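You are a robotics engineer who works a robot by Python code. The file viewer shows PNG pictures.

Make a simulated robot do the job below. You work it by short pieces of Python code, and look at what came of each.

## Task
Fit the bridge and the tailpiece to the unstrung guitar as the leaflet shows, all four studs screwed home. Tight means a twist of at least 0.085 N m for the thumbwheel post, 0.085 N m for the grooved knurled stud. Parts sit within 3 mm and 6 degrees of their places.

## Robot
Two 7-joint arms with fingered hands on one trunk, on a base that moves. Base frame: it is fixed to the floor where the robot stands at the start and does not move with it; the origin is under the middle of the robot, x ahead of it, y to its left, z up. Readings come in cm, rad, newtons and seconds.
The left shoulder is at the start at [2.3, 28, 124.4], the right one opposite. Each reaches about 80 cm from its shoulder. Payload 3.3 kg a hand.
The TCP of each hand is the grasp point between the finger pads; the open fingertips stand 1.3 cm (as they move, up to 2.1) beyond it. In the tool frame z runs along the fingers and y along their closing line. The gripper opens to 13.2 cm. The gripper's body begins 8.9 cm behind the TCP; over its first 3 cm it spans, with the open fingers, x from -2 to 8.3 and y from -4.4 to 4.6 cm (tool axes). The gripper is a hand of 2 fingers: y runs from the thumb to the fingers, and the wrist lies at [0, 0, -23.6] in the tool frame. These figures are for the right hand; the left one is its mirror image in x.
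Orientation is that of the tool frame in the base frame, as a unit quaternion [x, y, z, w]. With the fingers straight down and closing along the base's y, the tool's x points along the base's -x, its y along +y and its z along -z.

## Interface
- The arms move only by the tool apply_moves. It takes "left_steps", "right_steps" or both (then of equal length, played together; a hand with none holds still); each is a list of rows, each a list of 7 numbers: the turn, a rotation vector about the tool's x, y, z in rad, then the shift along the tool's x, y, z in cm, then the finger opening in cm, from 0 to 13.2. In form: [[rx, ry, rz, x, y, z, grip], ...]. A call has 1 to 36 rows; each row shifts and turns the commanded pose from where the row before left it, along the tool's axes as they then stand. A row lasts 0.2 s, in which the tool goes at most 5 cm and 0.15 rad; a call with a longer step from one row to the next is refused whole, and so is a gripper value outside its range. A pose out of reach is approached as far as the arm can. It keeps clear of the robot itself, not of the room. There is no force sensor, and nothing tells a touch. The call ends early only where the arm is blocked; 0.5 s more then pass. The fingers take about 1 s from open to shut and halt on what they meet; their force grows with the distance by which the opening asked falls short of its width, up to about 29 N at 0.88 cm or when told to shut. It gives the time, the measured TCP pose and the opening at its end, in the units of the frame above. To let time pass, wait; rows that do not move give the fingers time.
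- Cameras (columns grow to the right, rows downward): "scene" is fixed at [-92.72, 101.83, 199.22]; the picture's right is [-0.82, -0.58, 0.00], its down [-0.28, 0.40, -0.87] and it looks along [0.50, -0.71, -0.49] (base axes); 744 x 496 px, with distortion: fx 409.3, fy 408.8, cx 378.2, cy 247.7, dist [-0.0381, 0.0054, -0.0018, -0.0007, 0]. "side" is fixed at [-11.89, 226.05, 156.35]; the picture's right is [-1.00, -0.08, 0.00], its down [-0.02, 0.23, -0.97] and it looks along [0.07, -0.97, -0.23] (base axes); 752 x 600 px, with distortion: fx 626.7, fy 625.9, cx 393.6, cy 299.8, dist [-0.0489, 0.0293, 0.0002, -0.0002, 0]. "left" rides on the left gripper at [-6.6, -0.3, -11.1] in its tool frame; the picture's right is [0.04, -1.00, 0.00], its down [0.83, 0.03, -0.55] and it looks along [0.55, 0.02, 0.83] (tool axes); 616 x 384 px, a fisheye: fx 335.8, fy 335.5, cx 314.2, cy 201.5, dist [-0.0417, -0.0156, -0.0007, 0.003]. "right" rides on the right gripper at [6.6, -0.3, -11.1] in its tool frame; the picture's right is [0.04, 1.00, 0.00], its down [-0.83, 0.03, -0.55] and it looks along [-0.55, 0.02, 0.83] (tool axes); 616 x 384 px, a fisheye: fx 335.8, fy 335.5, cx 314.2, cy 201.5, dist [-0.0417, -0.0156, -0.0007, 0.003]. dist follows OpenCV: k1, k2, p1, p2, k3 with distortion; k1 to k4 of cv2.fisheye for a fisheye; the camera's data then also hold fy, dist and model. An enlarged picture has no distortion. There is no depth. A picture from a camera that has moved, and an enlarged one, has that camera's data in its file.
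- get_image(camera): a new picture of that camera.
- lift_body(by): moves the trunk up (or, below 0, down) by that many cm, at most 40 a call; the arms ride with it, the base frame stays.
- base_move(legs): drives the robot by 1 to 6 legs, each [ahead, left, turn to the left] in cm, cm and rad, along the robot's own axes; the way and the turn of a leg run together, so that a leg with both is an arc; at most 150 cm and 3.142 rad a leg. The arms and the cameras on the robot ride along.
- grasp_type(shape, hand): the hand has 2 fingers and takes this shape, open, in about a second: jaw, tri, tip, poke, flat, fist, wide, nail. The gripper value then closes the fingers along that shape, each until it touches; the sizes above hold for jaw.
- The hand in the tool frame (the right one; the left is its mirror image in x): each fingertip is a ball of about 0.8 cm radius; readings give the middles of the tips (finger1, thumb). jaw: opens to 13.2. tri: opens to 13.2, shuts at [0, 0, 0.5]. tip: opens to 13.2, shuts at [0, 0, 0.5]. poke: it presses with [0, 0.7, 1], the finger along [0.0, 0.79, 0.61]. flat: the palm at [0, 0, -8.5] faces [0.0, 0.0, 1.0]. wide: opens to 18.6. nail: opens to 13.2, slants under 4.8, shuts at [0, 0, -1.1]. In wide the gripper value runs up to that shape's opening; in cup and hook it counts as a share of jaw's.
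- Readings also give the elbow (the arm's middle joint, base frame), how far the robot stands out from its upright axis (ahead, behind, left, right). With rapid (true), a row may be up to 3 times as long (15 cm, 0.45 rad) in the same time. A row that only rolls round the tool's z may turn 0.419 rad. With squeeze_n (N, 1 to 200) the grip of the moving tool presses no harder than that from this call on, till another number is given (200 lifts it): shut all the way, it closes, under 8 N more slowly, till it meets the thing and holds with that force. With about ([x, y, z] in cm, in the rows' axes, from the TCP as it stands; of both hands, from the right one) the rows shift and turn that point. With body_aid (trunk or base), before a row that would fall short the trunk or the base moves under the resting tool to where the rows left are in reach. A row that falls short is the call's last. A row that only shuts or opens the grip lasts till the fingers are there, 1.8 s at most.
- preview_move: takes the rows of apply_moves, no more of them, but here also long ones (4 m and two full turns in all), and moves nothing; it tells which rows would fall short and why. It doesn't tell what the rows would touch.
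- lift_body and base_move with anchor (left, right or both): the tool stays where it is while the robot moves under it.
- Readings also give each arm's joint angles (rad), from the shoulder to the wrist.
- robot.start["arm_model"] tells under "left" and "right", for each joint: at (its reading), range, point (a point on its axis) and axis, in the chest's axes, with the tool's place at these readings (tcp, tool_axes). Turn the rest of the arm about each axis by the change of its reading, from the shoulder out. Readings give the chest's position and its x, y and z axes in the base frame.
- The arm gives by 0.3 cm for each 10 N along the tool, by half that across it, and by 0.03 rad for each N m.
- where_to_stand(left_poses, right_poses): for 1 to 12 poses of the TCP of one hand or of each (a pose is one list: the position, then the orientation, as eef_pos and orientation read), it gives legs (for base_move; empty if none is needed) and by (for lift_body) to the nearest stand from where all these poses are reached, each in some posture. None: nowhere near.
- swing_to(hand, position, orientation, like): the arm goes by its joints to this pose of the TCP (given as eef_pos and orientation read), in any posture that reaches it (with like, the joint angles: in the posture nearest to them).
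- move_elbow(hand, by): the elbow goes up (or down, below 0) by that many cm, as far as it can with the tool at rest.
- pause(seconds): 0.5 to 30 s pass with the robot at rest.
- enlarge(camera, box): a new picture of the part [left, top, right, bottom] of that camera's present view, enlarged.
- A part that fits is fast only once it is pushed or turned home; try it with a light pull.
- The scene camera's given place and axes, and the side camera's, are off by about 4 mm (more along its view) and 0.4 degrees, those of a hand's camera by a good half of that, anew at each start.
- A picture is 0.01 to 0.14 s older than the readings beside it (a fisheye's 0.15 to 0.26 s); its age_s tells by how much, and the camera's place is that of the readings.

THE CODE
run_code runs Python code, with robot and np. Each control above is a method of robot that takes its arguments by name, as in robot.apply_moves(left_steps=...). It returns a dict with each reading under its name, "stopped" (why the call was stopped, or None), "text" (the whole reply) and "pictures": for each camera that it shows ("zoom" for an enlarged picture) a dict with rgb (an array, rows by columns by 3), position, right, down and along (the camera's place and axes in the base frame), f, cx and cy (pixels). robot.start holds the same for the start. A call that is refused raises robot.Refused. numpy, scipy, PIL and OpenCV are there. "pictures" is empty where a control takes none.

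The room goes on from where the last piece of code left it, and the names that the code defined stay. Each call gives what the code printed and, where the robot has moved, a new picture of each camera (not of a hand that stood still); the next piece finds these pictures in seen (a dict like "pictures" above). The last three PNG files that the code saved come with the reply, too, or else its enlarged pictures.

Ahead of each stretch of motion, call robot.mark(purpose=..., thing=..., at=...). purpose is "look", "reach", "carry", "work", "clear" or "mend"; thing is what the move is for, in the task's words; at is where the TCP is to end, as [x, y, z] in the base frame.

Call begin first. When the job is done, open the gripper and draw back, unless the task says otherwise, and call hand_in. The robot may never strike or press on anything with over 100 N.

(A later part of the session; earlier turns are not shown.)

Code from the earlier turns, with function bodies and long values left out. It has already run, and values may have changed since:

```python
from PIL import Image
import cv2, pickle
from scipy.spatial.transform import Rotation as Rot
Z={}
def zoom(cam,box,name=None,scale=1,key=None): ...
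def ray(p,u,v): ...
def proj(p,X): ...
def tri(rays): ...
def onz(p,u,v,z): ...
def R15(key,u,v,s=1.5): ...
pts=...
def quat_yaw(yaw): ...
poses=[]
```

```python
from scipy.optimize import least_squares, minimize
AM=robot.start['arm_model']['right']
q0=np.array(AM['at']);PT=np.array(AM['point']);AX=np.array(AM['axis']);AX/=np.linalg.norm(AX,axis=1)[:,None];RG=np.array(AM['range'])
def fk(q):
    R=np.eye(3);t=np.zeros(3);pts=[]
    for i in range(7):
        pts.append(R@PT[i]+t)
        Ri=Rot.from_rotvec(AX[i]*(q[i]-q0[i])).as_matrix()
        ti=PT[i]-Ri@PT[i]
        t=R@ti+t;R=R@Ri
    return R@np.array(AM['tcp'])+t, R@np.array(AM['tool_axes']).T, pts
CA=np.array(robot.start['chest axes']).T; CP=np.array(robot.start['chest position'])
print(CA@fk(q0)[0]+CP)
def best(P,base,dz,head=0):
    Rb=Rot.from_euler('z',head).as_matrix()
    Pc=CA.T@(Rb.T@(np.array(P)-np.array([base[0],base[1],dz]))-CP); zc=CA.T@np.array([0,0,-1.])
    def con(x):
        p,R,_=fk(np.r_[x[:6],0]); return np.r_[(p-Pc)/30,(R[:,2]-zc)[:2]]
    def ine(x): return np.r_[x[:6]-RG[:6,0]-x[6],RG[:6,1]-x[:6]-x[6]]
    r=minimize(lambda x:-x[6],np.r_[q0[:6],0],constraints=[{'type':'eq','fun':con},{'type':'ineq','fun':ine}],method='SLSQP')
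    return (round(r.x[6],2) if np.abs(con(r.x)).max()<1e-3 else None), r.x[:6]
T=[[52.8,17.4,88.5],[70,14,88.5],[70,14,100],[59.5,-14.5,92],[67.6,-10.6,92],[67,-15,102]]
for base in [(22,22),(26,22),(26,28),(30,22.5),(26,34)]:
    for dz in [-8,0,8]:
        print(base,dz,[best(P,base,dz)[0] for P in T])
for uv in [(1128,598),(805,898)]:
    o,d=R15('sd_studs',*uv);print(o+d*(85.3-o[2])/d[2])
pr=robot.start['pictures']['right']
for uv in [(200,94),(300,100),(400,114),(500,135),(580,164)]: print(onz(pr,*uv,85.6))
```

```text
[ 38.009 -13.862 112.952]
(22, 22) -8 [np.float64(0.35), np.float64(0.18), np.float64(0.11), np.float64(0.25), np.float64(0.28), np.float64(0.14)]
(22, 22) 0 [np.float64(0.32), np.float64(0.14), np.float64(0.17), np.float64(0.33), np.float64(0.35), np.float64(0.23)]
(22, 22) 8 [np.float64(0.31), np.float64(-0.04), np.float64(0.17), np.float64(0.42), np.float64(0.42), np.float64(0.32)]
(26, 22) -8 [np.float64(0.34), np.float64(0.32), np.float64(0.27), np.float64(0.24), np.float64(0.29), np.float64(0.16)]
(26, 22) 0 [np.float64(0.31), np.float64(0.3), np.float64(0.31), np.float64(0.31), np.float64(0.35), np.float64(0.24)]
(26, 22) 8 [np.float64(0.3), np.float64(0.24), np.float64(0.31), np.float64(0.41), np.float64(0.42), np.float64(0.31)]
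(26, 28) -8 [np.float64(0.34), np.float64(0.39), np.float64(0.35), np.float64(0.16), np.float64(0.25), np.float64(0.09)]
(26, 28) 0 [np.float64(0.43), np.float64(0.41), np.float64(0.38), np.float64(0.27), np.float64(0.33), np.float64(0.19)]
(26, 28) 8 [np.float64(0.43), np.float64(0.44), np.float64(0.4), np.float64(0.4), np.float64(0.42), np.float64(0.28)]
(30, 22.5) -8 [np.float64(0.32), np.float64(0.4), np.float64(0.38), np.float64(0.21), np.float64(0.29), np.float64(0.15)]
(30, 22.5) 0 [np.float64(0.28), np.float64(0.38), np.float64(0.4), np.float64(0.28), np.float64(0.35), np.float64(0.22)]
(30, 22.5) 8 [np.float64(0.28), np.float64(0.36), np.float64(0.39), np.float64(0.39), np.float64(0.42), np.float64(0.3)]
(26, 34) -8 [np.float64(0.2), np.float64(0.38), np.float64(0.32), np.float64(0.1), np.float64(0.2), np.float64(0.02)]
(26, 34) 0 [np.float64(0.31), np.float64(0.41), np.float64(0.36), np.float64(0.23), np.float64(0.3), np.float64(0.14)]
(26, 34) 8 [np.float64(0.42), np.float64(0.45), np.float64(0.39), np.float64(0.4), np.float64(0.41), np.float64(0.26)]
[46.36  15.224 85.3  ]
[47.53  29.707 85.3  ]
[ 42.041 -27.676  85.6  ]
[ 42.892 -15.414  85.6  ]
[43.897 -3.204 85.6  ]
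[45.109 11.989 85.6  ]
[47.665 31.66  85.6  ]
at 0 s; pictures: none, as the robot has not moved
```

```python
ps=robot.start['pictures']
print('leg foot scene',onz(ps['scene'],186,477,0))
print('leg foot right',onz(pr,490,90,0),onz(pr,222,50,0))
print('leg foot side',onz(ps['side'],311,478,0))
print('base corners',onz(ps['side'],341,570,3),onz(ps['side'],467,576,3))
p=zoom('side',[150,330,480,600],'a.png',1.3)
```

```text
leg foot scene [54.322 60.508  0.   ]
leg foot right [55.343 59.799  0.   ] [ 47.601 -47.919   0.   ]
leg foot side [ 49.837 -48.166   0.   ]
base corners [23.453 23.96   3.   ] [-23.763  23.86    3.   ]
at 0 s; pictures: a.png
```

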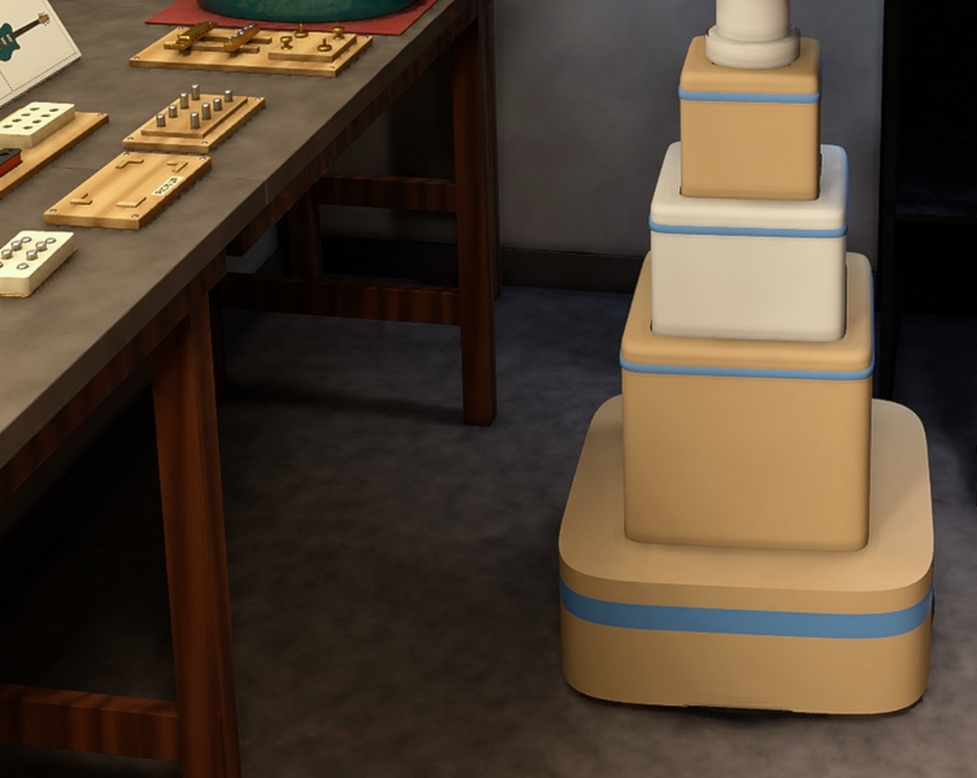

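```python
robot.mark(purpose="reach",thing="thumbwheel post",at=[64.5,10.1,112.9])
r=robot.base_move(legs=[[26,24,0]])
print(r['text'])
LAST=r
```

```text
time: 2.7
left_eef_pos: [63.13, 42.58, 120.73]
left_orientation: [0.008, 1.0, 0.001, -0.001]
left_opening: 13.19
left_shape: jaw
left_fingertips: [[0.01, 7.41, 0.52], [0.04, -7.48, 0.47]]
left_joint angles: [2.611, 0.248, -2.098, 1.6, -1.388, 0.97, -1.976]
left_elbow: [45.87, 56.28, 148.16]
right_eef_pos: [64.89, 9.45, 112.77]
right_orientation: [0.008, 1.0, 0.0, 0.0]
right_opening: 13.2
right_shape: jaw
right_fingertips: [[-0.02, 7.29, 0.51], [0.02, -7.4, 0.51]]
right_joint angles: [2.314, 0.188, -1.911, 1.59, -1.381, 0.707, 1.344]
right_elbow: [50.94, -7.13, 143.2]
trunk travel left (down, up): [-52.5, 23.6]
robot x, y, heading: [26.51, 23.92, -0.017]
stands out: [45.2, 30.6, 39.6, 37.3]
chest position: [27.29, 24.12, 124.32]
chest axes: [[0.9997, -0.0158, -0.0176], [0.0158, 0.9999, 0.0005], [0.0176, -0.0008, 0.9998]]
at 3 s; pictures: scene, right, left, side
```

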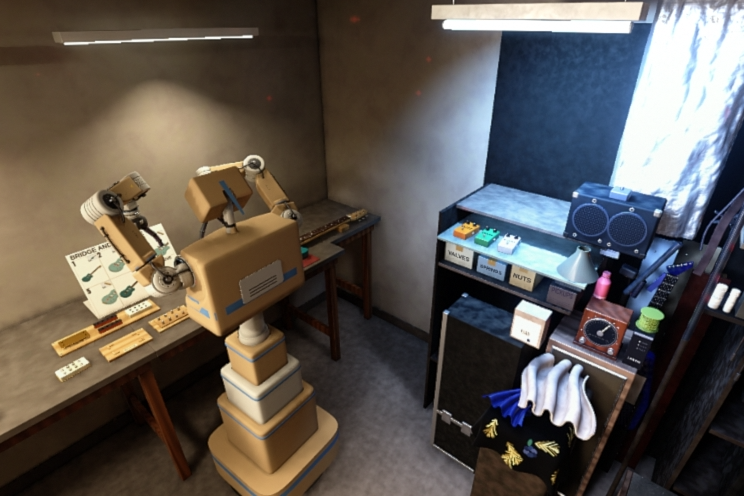

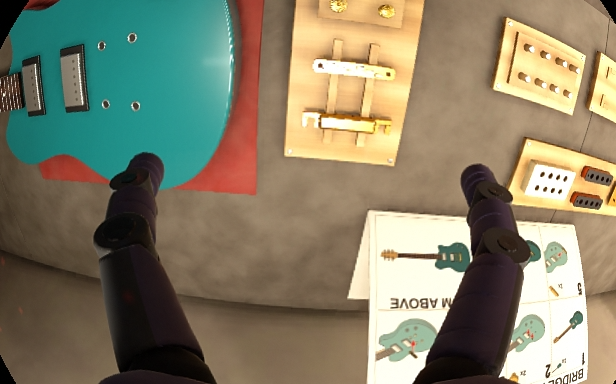

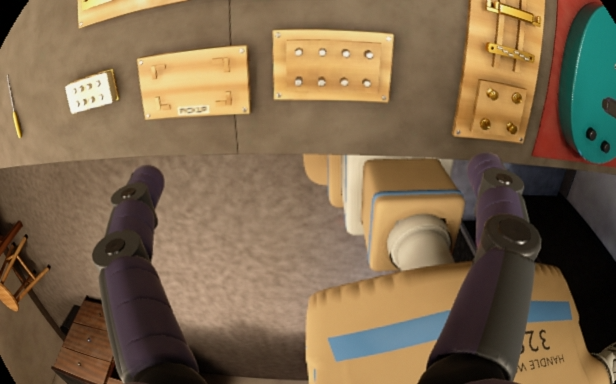

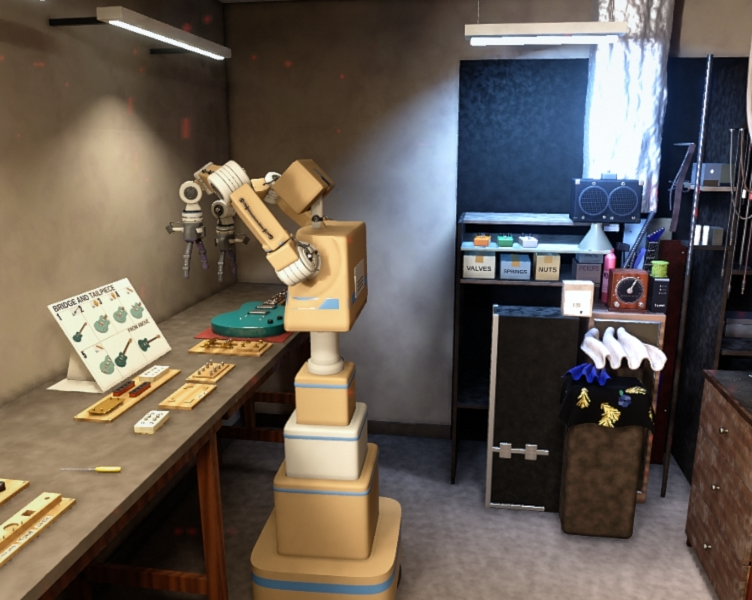

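```python
p=zoom('right',[80,25,170,120],'a.png',1.5,'r2_h')
p=zoom('right',[280,45,410,175],'b.png',1.7,'r2_b')
p=zoom('left',[445,70,545,150],'c.png',1.5,'l2_s')
for k in ['r2_h','r2_b','l2_s']: print(k,{a:(b if a!='rgb' else b.shape) for a,b in Z[k].items()})
print({a:b for a,b in seen['right'].items() if a!='rgb'})
```

```text
r2_h {'position': array([ 58.18,   9.39, 123.86]), 'right': array([-0.026,  1.   , -0.001]), 'down': array([0.834, 0.022, 0.552]), 'along': array([ 0.551,  0.013, -0.834]), 'f': 1096.0, 'cx': 1135.8, 'cy': 883.4, 'age_s': 0.247, 'rgb': (616, 616, 3)}
r2_b {'position': array([ 58.18,   9.39, 123.86]), 'right': array([-0.026,  1.   , -0.001]), 'down': array([0.834, 0.022, 0.552]), 'along': array([ 0.551,  0.013, -0.834]), 'f': 1371.9, 'cx': 162.5, 'cy': 724.9, 'age_s': 0.247, 'rgb': (616, 616, 3)}
l2_s {'position': array([ 69.64,  42.25, 131.78]), 'right': array([-0.058, -0.998, -0.001]), 'down': array([-0.831,  0.048,  0.554]), 'along': array([-0.553,  0.033, -0.832]), 'f': 1202.1, 'cx': -502.3, 'cy': 725.4, 'age_s': 0.209, 'rgb': (616, 616, 3)}
{'position': array([ 58.18,   9.39, 123.86]), 'right': array([-0.026,  1.   , -0.001]), 'down': array([0.834, 0.022, 0.552]), 'along': array([ 0.551,  0.013, -0.834]), 'f': 335.8, 'cx': 314.2, 'cy': 201.5, 'fy': 335.5, 'dist': array([-0.042, -0.016, -0.001,  0.003]), 'model': 'fisheye', 'age_s': 0.247}
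at 3 s; pictures: a.png, b.png, c.png
```

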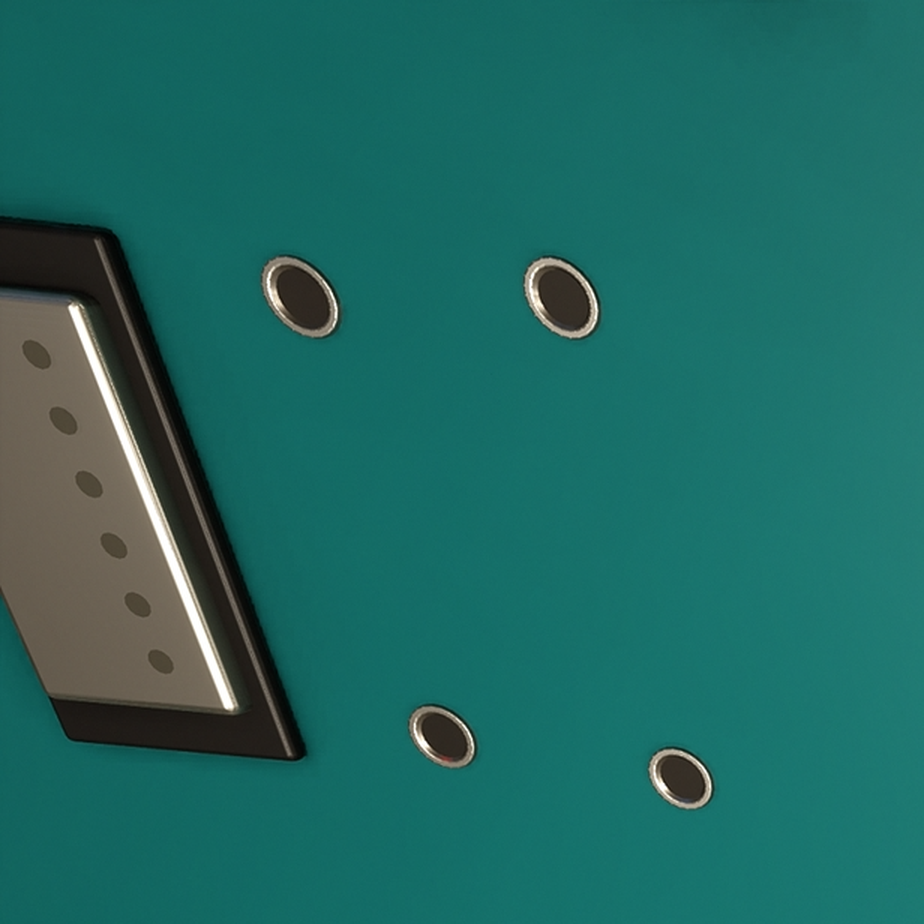

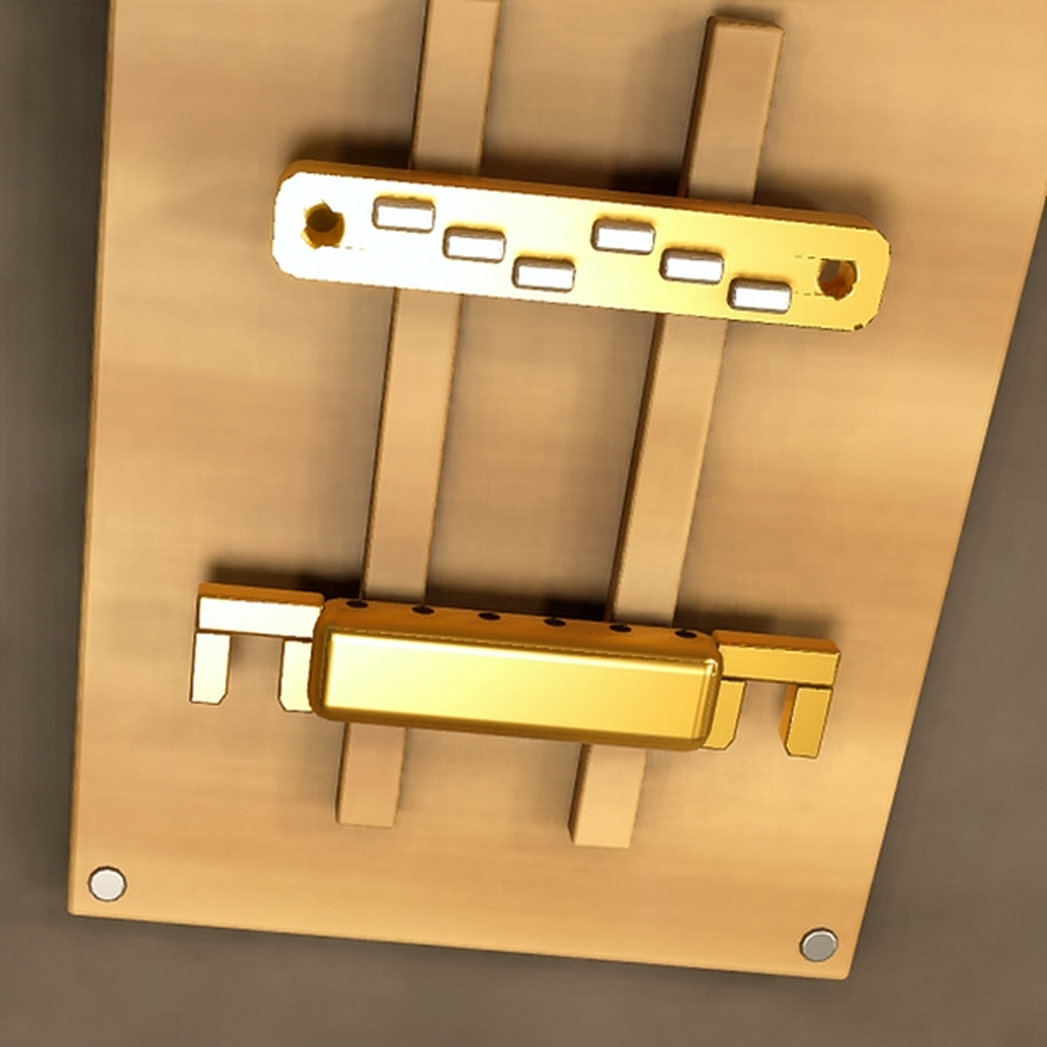

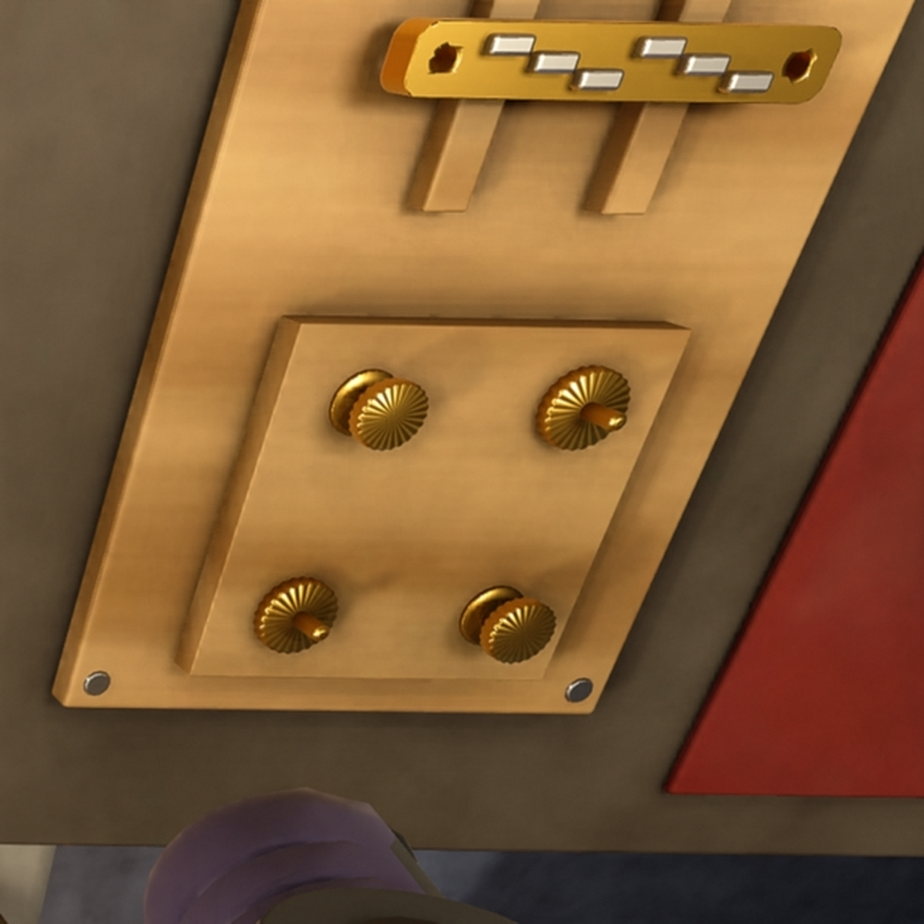

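```python
p=zoom('right',[425,230,485,285]); Image.fromarray(p['rgb']).rotate(180).resize((1100,1100),Image.LANCZOS).save('a.png')
p=zoom('right',[510,230,590,310]); Image.fromarray(p['rgb']).rotate(180).resize((1100,1100),Image.LANCZOS).save('b.png')
p=zoom('right',[370,310,440,384]); Image.fromarray(p['rgb']).rotate(180).resize((1100,1100),Image.LANCZOS).save('c.png')
```

```text
at 3 s; pictures: a.png, b.png, c.png
```

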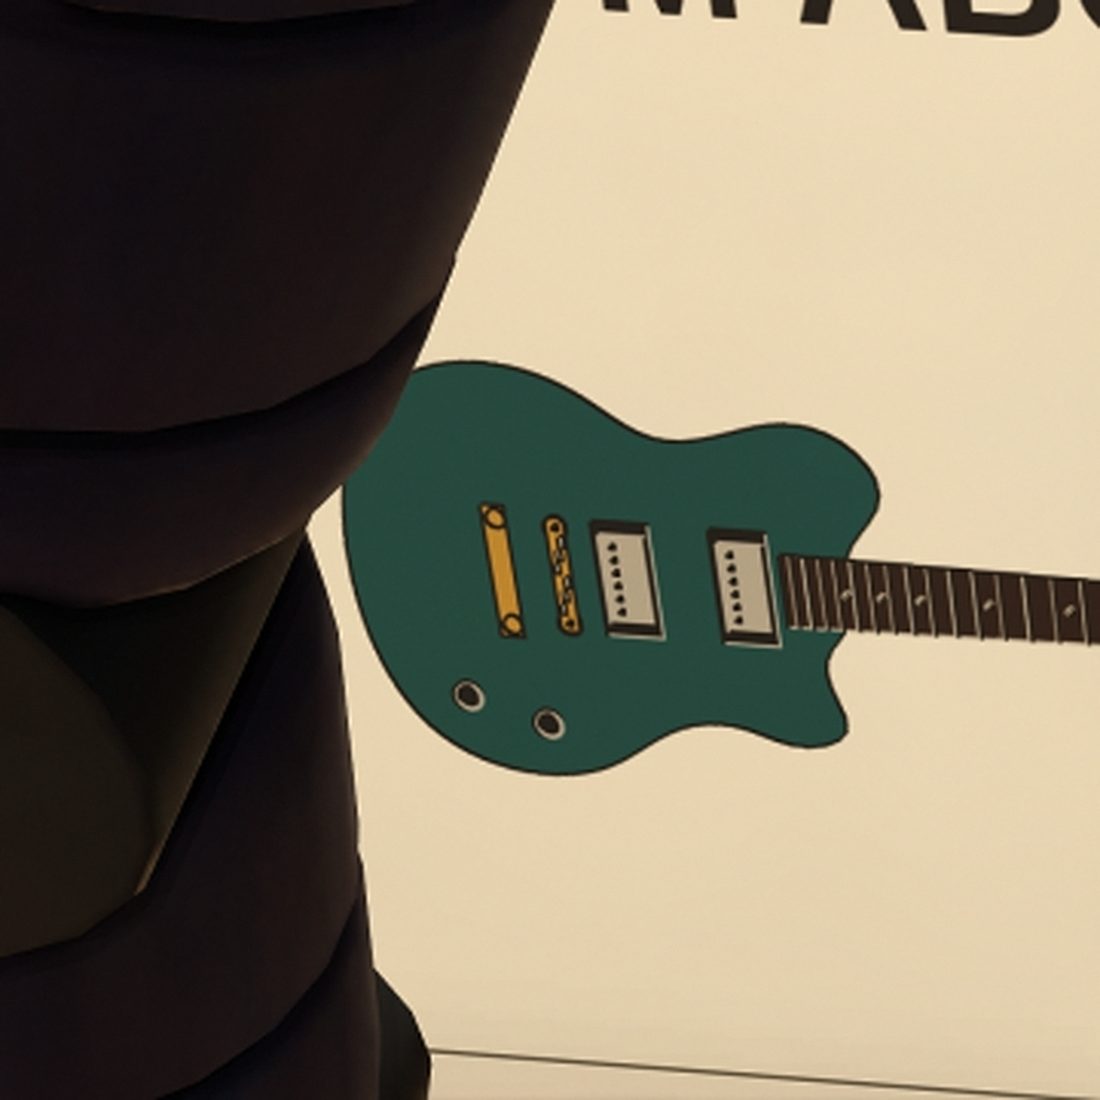

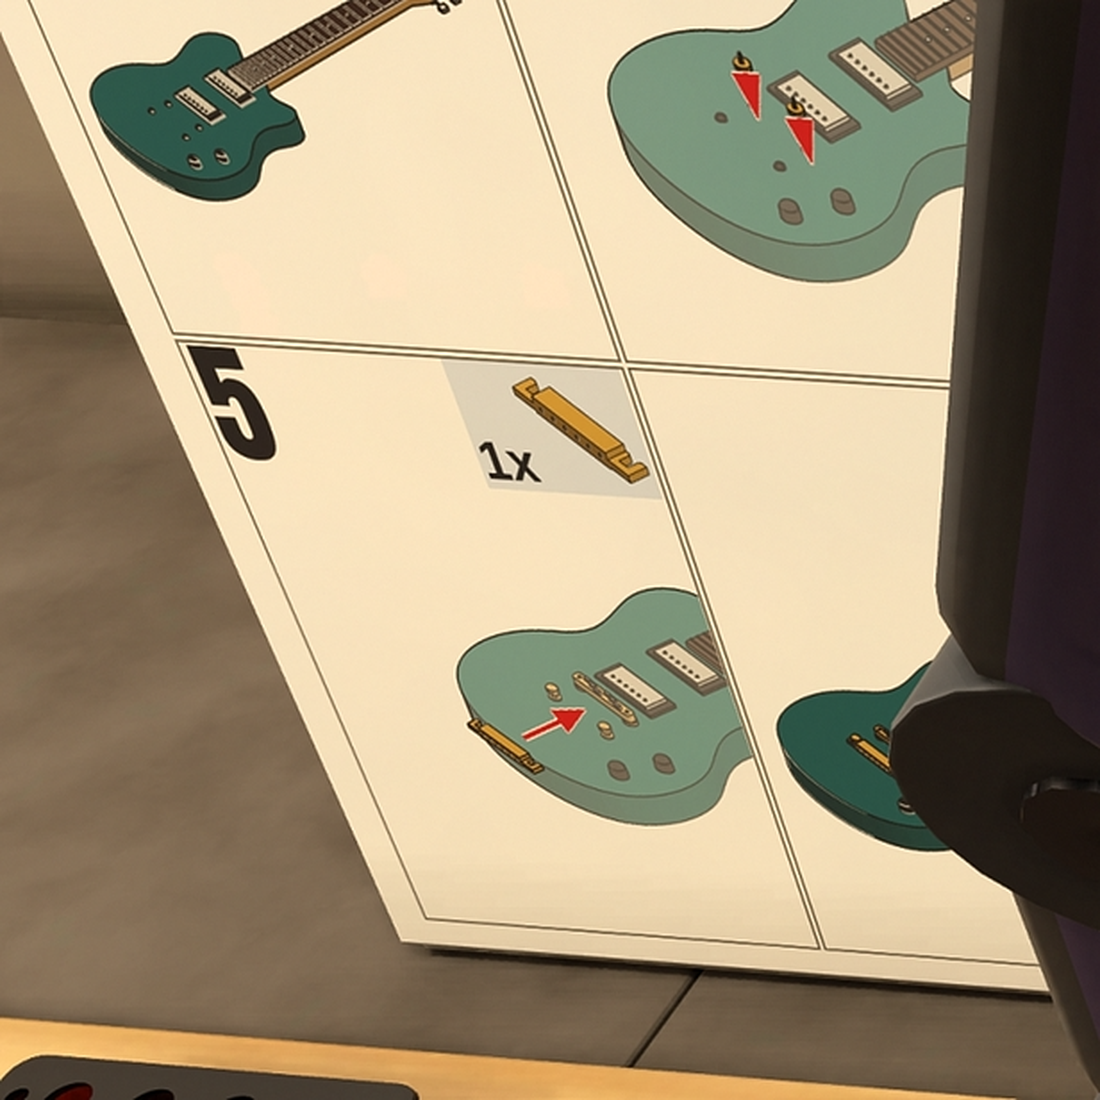

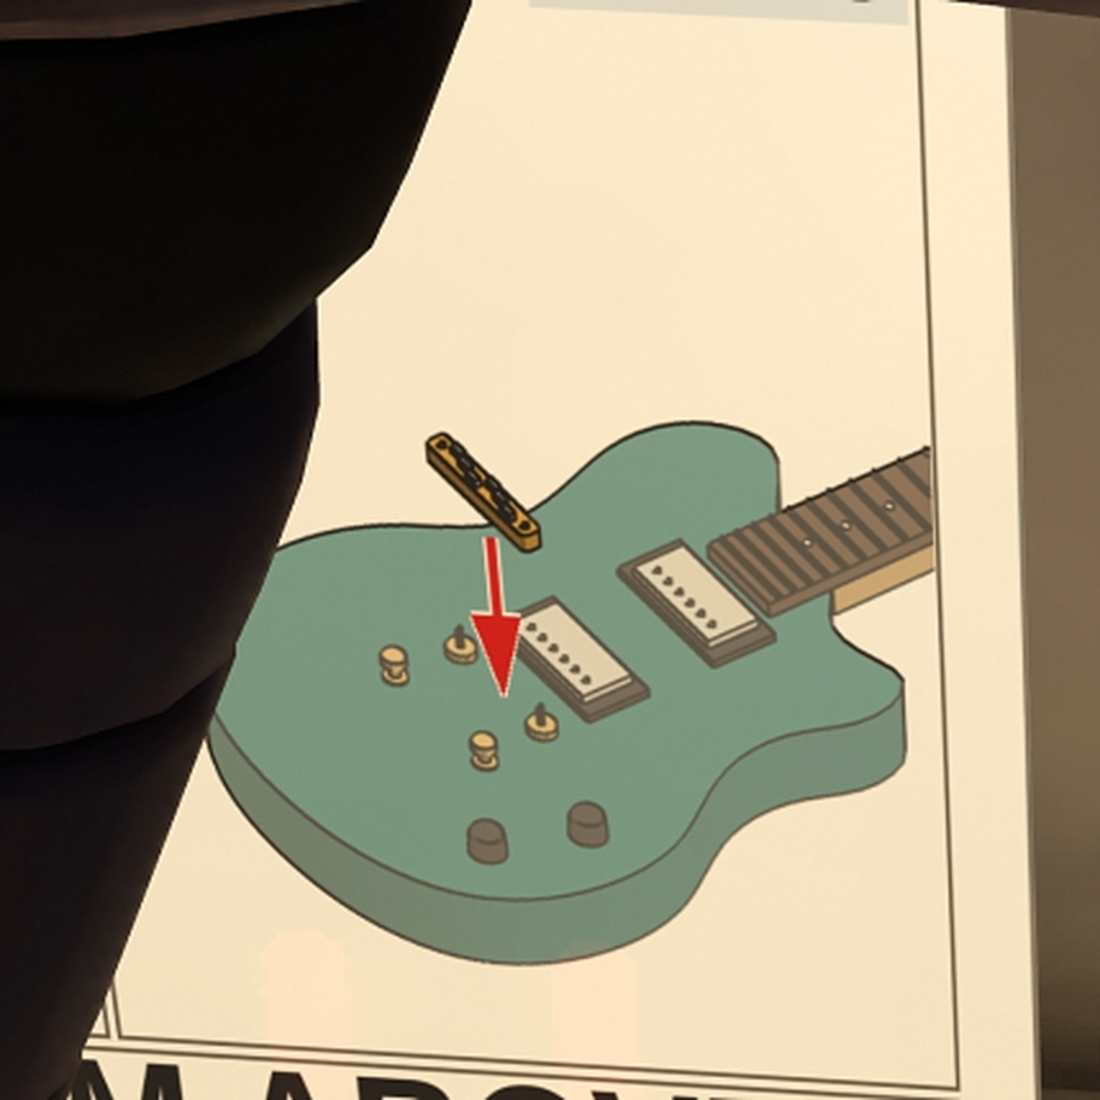

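```python
from scipy.ndimage import map_coordinates, gaussian_filter
def projN(p,X):
    X=np.asarray(X,float)-p['position']
    M=np.array([p['right'],p['down'],p['along']]).T   # columns
    c=X@np.linalg.inv(M).T
    return np.stack([p['cx']+p['f']*c[...,0]/c[...,2],p['cy']+p['f']*c[...,1]/c[...,2]],-1)
def samp(p,X):
    uv=projN(p,X)
    im=p['rgb'].astype(float)
    return np.stack([map_coordinates(im[...,c],[uv[...,1],uv[...,0]],order=1,mode='nearest') for c in range(3)],-1)
def ortho(p,C,half=1.5,n=400):
    g=np.linspace(-half,half,n)
    X=np.stack([C[0]-g[:,None]+0*g[None,:],C[1]-g[None,:]+0*g[:,None],np.full((n,n),C[2])],-1)  # up=+x, right=-y
    return samp(p,X).astype(np.uint8)
def circfit(P):
    w=np.ones(len(P),bool)
    for it in range(6):
        A=np.c_[2*P[w],np.ones(w.sum())];b=(P[w]**2).sum(1)
        s=np.linalg.lstsq(A,b,rcond=None)[0];c=s[:2];r=np.sqrt(s[2]+c@c)
        e=np.abs(np.linalg.norm(P-c,axis=1)-r); w=e<max(2.5*np.median(e),0.004)
    return c,r,np.median(e)
def ringfit(p,C,r0,r1,feat,sign=1,ang=None):
    C=np.array(C,float)
    for it in range(3):
        th=np.linspace(0,2*np.pi,90,endpoint=False) if ang is None else np.radians(np.linspace(*ang,60))
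        rr=np.arange(r0,r1,0.004)
        X=np.stack([C[0]+np.cos(th)[:,None]*rr,C[1]+np.sin(th)[:,None]*rr,np.full((len(th),len(rr)),C[2])],-1)
        F=feat(samp(p,X)); G=sign*gaussian_filter(F,(0,4),order=(0,1),mode='nearest')
        i=G.argmax(1); P=X[np.arange(len(th)),i,:2]
        c,r,e=circfit(P-C[:2]); C[:2]+=c
    return C,r,e
teal=lambda I:(I[...,1]-I[...,0])/(I[...,1]+I[...,0]+20)
wood=lambda I:(I[...,0]-I[...,2])/(I[...,0]+I[...,2]+20)
OBS=[]   # (name, camkey, pic, uv)
def addobs(name,p,uv,cam='right'):
    OBS.append((name,cam,{k:v for k,v in p.items() if k!='rgb'},np.array(uv,float)))
def o15(key,u,v,z,s=1.5): return onz(Z[key],(u+.5)/s-.5,(v+.5)/s-.5,z)
for key,L in [('r0',dict(h_bn=(305,269),h_bf=(264,624),h_tn=(614,273),h_tf=(540,663))),('r2_h',dict(h_bn=(301,297),h_bf=(442,736),h_tn=(562,297),h_tf=(681,778)))]:
    for n,uv in L.items():
        C,r,e=ringfit(Z[key],o15(key,*uv,90.8),0.4,0.8,teal); print(key,n,C,round(r,3),round(e,4))
        addobs(n,Z[key],projN(Z[key],C))
for key,n,uv,s in [('r2_b','scr4',(107,884),1.7),('r2_b','scr3',(819,944),1.7),('r1','scr1',(467,140),1),('r1','scr4',(73,456),1)]:
    C,r,e=ringfit(Z[key],o15(key,*uv,86.5,s),0.2,0.55,wood); print(key,n,C,round(r,3),round(e,4))
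    addobs(n,Z[key],projN(Z[key],C))
for n in ['h_bn','h_bf','h_tn','h_tf','scr4']:
    print(n,*tri([ray(o[2],*o[3]) for o in OBS if o[0]==n]))
p=zoom('right',[315,0,405,35],'a.png',1.5,'r2_s')
```

```text
r0 h_bn [ 59.414 -14.556  90.8  ] 0.614 0.0059
r0 h_bf [ 66.734 -15.046  90.8  ] 0.618 0.0063
r0 h_tn [ 59.323 -10.071  90.8  ] 0.613 0.0049
r0 h_tf [ 67.437 -10.616  90.8  ] 0.619 0.0072
r2_h h_bn [ 59.632 -14.608  90.8  ] 0.602 0.0053
r2_h h_bf [ 66.925 -15.081  90.8  ] 0.604 0.0048
r2_h h_tn [ 59.533 -10.147  90.8  ] 0.603 0.0052
r2_h h_tf [ 67.615 -10.678  90.8  ] 0.604 0.0056
r2_b scr4 [75.66   6.811 86.5  ] 0.297 0.0027
r2_b scr3 [76.506 19.428 86.5  ] 0.299 0.0031
r1 scr1 [51.036 21.722 86.5  ] 0.311 0.0109
r1 scr4 [75.828  7.251 86.5  ] 0.277 0.0104
h_bn [ 59.589 -14.609  90.687] [0.08, 0.08]
h_bf [ 66.907 -15.087  90.705] [0.062, 0.062]
h_tn [ 59.481 -10.116  90.714] [0.089, 0.089]
h_tf [ 67.582 -10.649  90.739] [0.069, 0.069]
scr4 [75.348  6.917 86.996] [0.1, 0.1]
at 3 s; pictures: a.png
```

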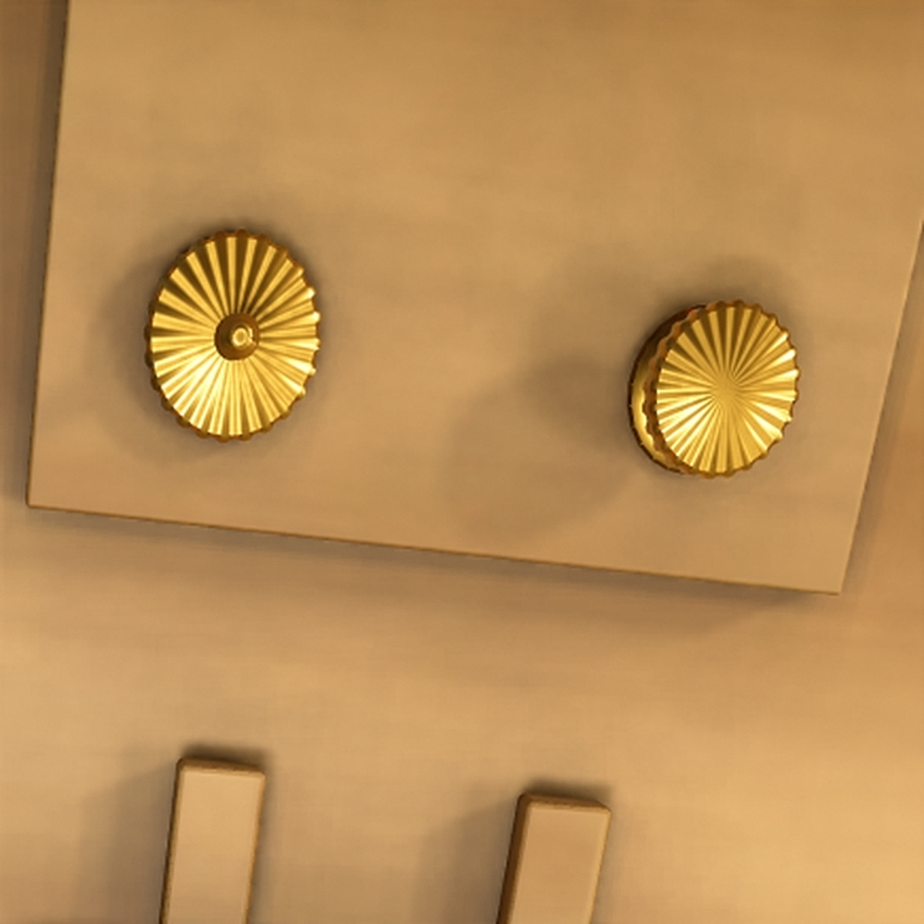

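```python
def addpx(n,key,u,v,s=1.5,cam='right'): addobs(n,Z[key],((u+.5)/s-.5,(v+.5)/s-.5),cam)
addpx('postA_tip','r2_s',240,336); addpx('studA_top','r2_s',727,389)
print(o15('r2_s',240,336,89.1),o15('r2_s',727,389,88.8))
RD=Rot.from_quat([0,1,0,0])
def Ryaw(y): return Rot.from_euler('z',y,degrees=True)*RD
def yaw_of(R):
    x=R.apply([-1,0,0]); return np.degrees(np.arctan2(x[1],x[0]))
CMD={'p':np.array(LAST['right_eef_pos'],float),'R':Rot.from_quat(LAST['right_orientation']),'g':13.2}
CMD['yaw']=yaw_of(CMD['R'])
LOG=[]
def meas(r=None):
    r=r or LAST
    return np.array(r['right_eef_pos'],float),Rot.from_quat(r['right_orientation'])
def report(r):
    p,R=meas(r)
    print('t',r['time'],'pos',p,'err',p-CMD['p'],'rot err(mrad,base)',(R*CMD['R'].inv()).as_rotvec()*1000,'yaw',round(CMD['yaw'],1),'open',r['right_opening'],'tips',r['right_fingertips'],'q',r['right_joint angles'],'stopped',r['stopped'])
def mkrows(path):
    # path: list of (p,R,g)
    rows=[];p,R=CMD['p'],CMD['R']
    for p2,R2,g in path:
        rv=(R.inv()*R2).as_rotvec(); sh=R.inv().apply(np.array(p2)-p)
        rows.append([float(round(x,5)) for x in np.r_[rv,sh,g]]); p,R=np.array(p2,float),R2
    return rows
def play(path,yaw=None,quiet=False,**kw):
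    global LAST
    rows=mkrows(path)
    r=robot.apply_moves(right_steps=rows,**kw)
    CMD['p']=np.array(path[-1][0],float);CMD['R']=path[-1][1];CMD['g']=path[-1][2]
    if yaw is not None: CMD['yaw']=yaw
    LAST=r;LOG.append(r)
    if r['stopped']: print(r['text'])
    if not quiet: report(r)
    return r
def ease(n):
    t=np.arange(1,n+1)/n
    return 0.65*t+0.35*(3*t*t-2*t**3)
def bez(P,t):
    P=[np.array(x,float) for x in P]
    while len(P)>1: P=[(1-t)*a+t*b for a,b in zip(P[:-1],P[1:])]
    return P[0]
def plan(p,yaw=None,g=None,via=(),n=None,vmax=3.5,tilt=None):
    yaw=CMD['yaw'] if yaw is None else yaw; g=CMD['g'] if g is None else g
    P=[CMD['p'],*via,p]
    t0=(CMD['R']*Ryaw(CMD['yaw']).inv()).as_rotvec(); t1=np.zeros(3) if tilt is None else np.array(tilt,float)
    n=n or 1
    while True:
        path=[(bez(P,t),Rot.from_rotvec(t0+(t1-t0)*t)*Ryaw(CMD['yaw']+(yaw-CMD['yaw'])*t),CMD['g']+(g-CMD['g'])*t) for t in ease(n)]
        rows=np.array(mkrows(path))
        if np.linalg.norm(rows[:,:3],axis=1).max()<0.148 and np.linalg.norm(rows[:,3:6],axis=1).max()<=vmax: break
        n+=1
    return path,yaw
def go(p,yaw=None,g=None,via=(),n=None,vmax=3.5,tilt=None,**kw):
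    path,yaw=plan(p,yaw,g,via,n,vmax,tilt)
    return play(path,yaw,**kw)
path,y=plan([57.6,11.9,93.0],90,3.2,via=[[57.6,11.9,103]])
print(len(path),robot.preview_move(right_steps=mkrows(path))['text'])
robot.mark(purpose="reach",thing="thumbwheel post",at=[57.6,11.9,88.7])
r=play(path,y)
print(r['pictures'].keys())
```

```text
[57.612 11.82  89.1  ] [57.928 16.871 88.8  ]
13 every row is in reach
right fingertips at the last pose, as now bent (base frame): [[50.1, 12.0, 92.6], [64.9, 12.0, 92.6]]
t 6.1 pos [57.41 11.92 92.96] err [-0.19  0.02 -0.04] rot err(mrad,base) [1.414 1.414 0.   ] yaw 90 open 3.11 tips [[0.02, 2.19, 0.55], [-0.02, -2.43, 0.34]] q [2.037, 0.087, -2.178, 2.042, -0.88, 0.166, 0.288] stopped None
dict_keys([])
at 6 s; pictures: scene, right, side
```

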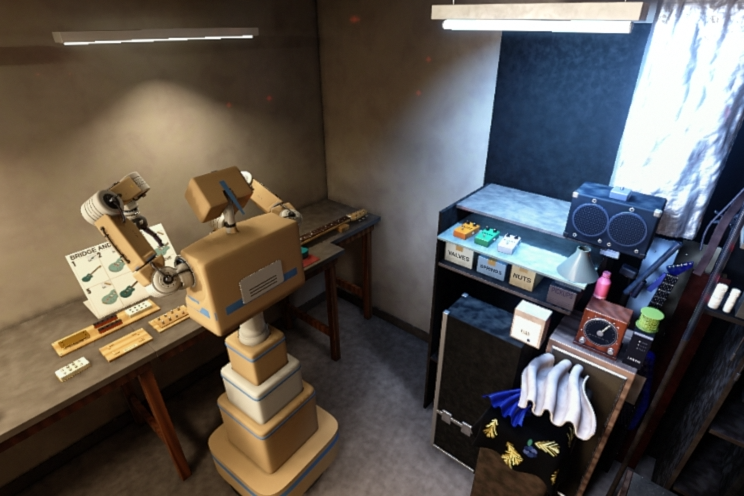

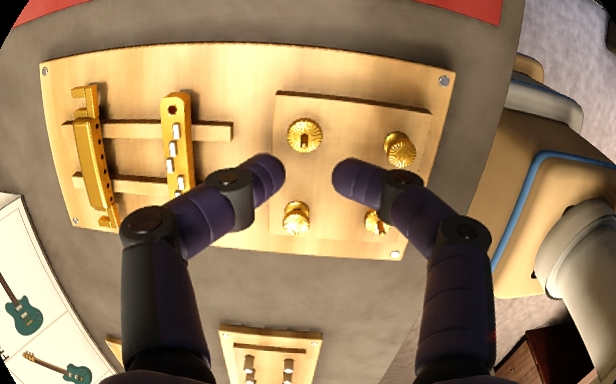

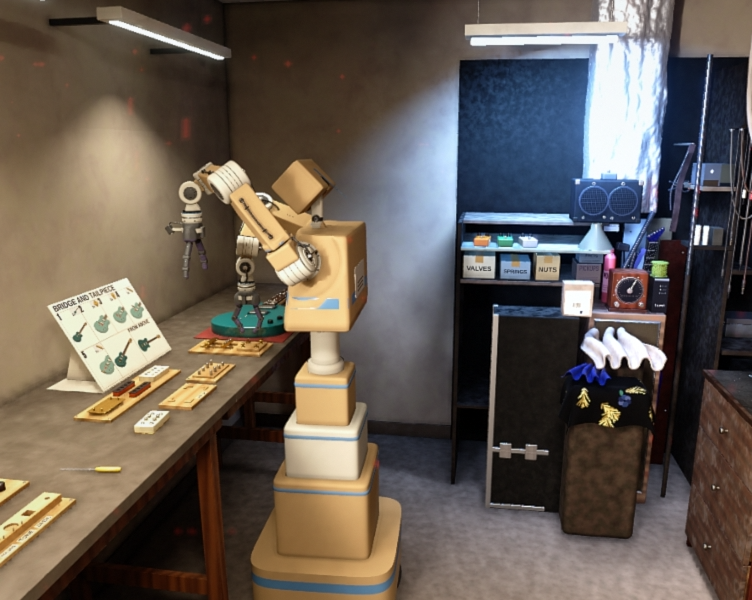

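```python
p=zoom('right',[255,95,425,245],'a.png',1.8,'r3_s')
p=zoom('side',[215,295,280,358],'b.png',1.5,'sd3')
pr=seen['right']
S0=dict(scr1=[50.9,21.3,86.6],scr2=[49.95,8.7,86.6],scr3=[76.4,19.4,86.6],scr4=[75.5,6.9,86.6])
def zoom_at(X,half=20,cam='right',pic=None,name=None,scale=1,key=None):
    pic=pic or robot.get_image(camera=cam)['pictures'][cam]
    u,v=proj(pic,X); H,W=pic['rgb'].shape[:2]
    b=[int(max(0,u-half)),int(max(0,v-half)),int(min(W,u+half)),int(min(H,v+half))]
    return zoom(cam,b,name,scale,key)
ims=[]
for n,X in S0.items():
    p=zoom_at(X,30,pic=pr,key='r3_'+n)
    ims.append(ortho(p,X,1.0,300))
Image.fromarray(np.hstack(ims)).save('c.png')
```

```text
at 6 s; pictures: a.png, b.png, c.png
```

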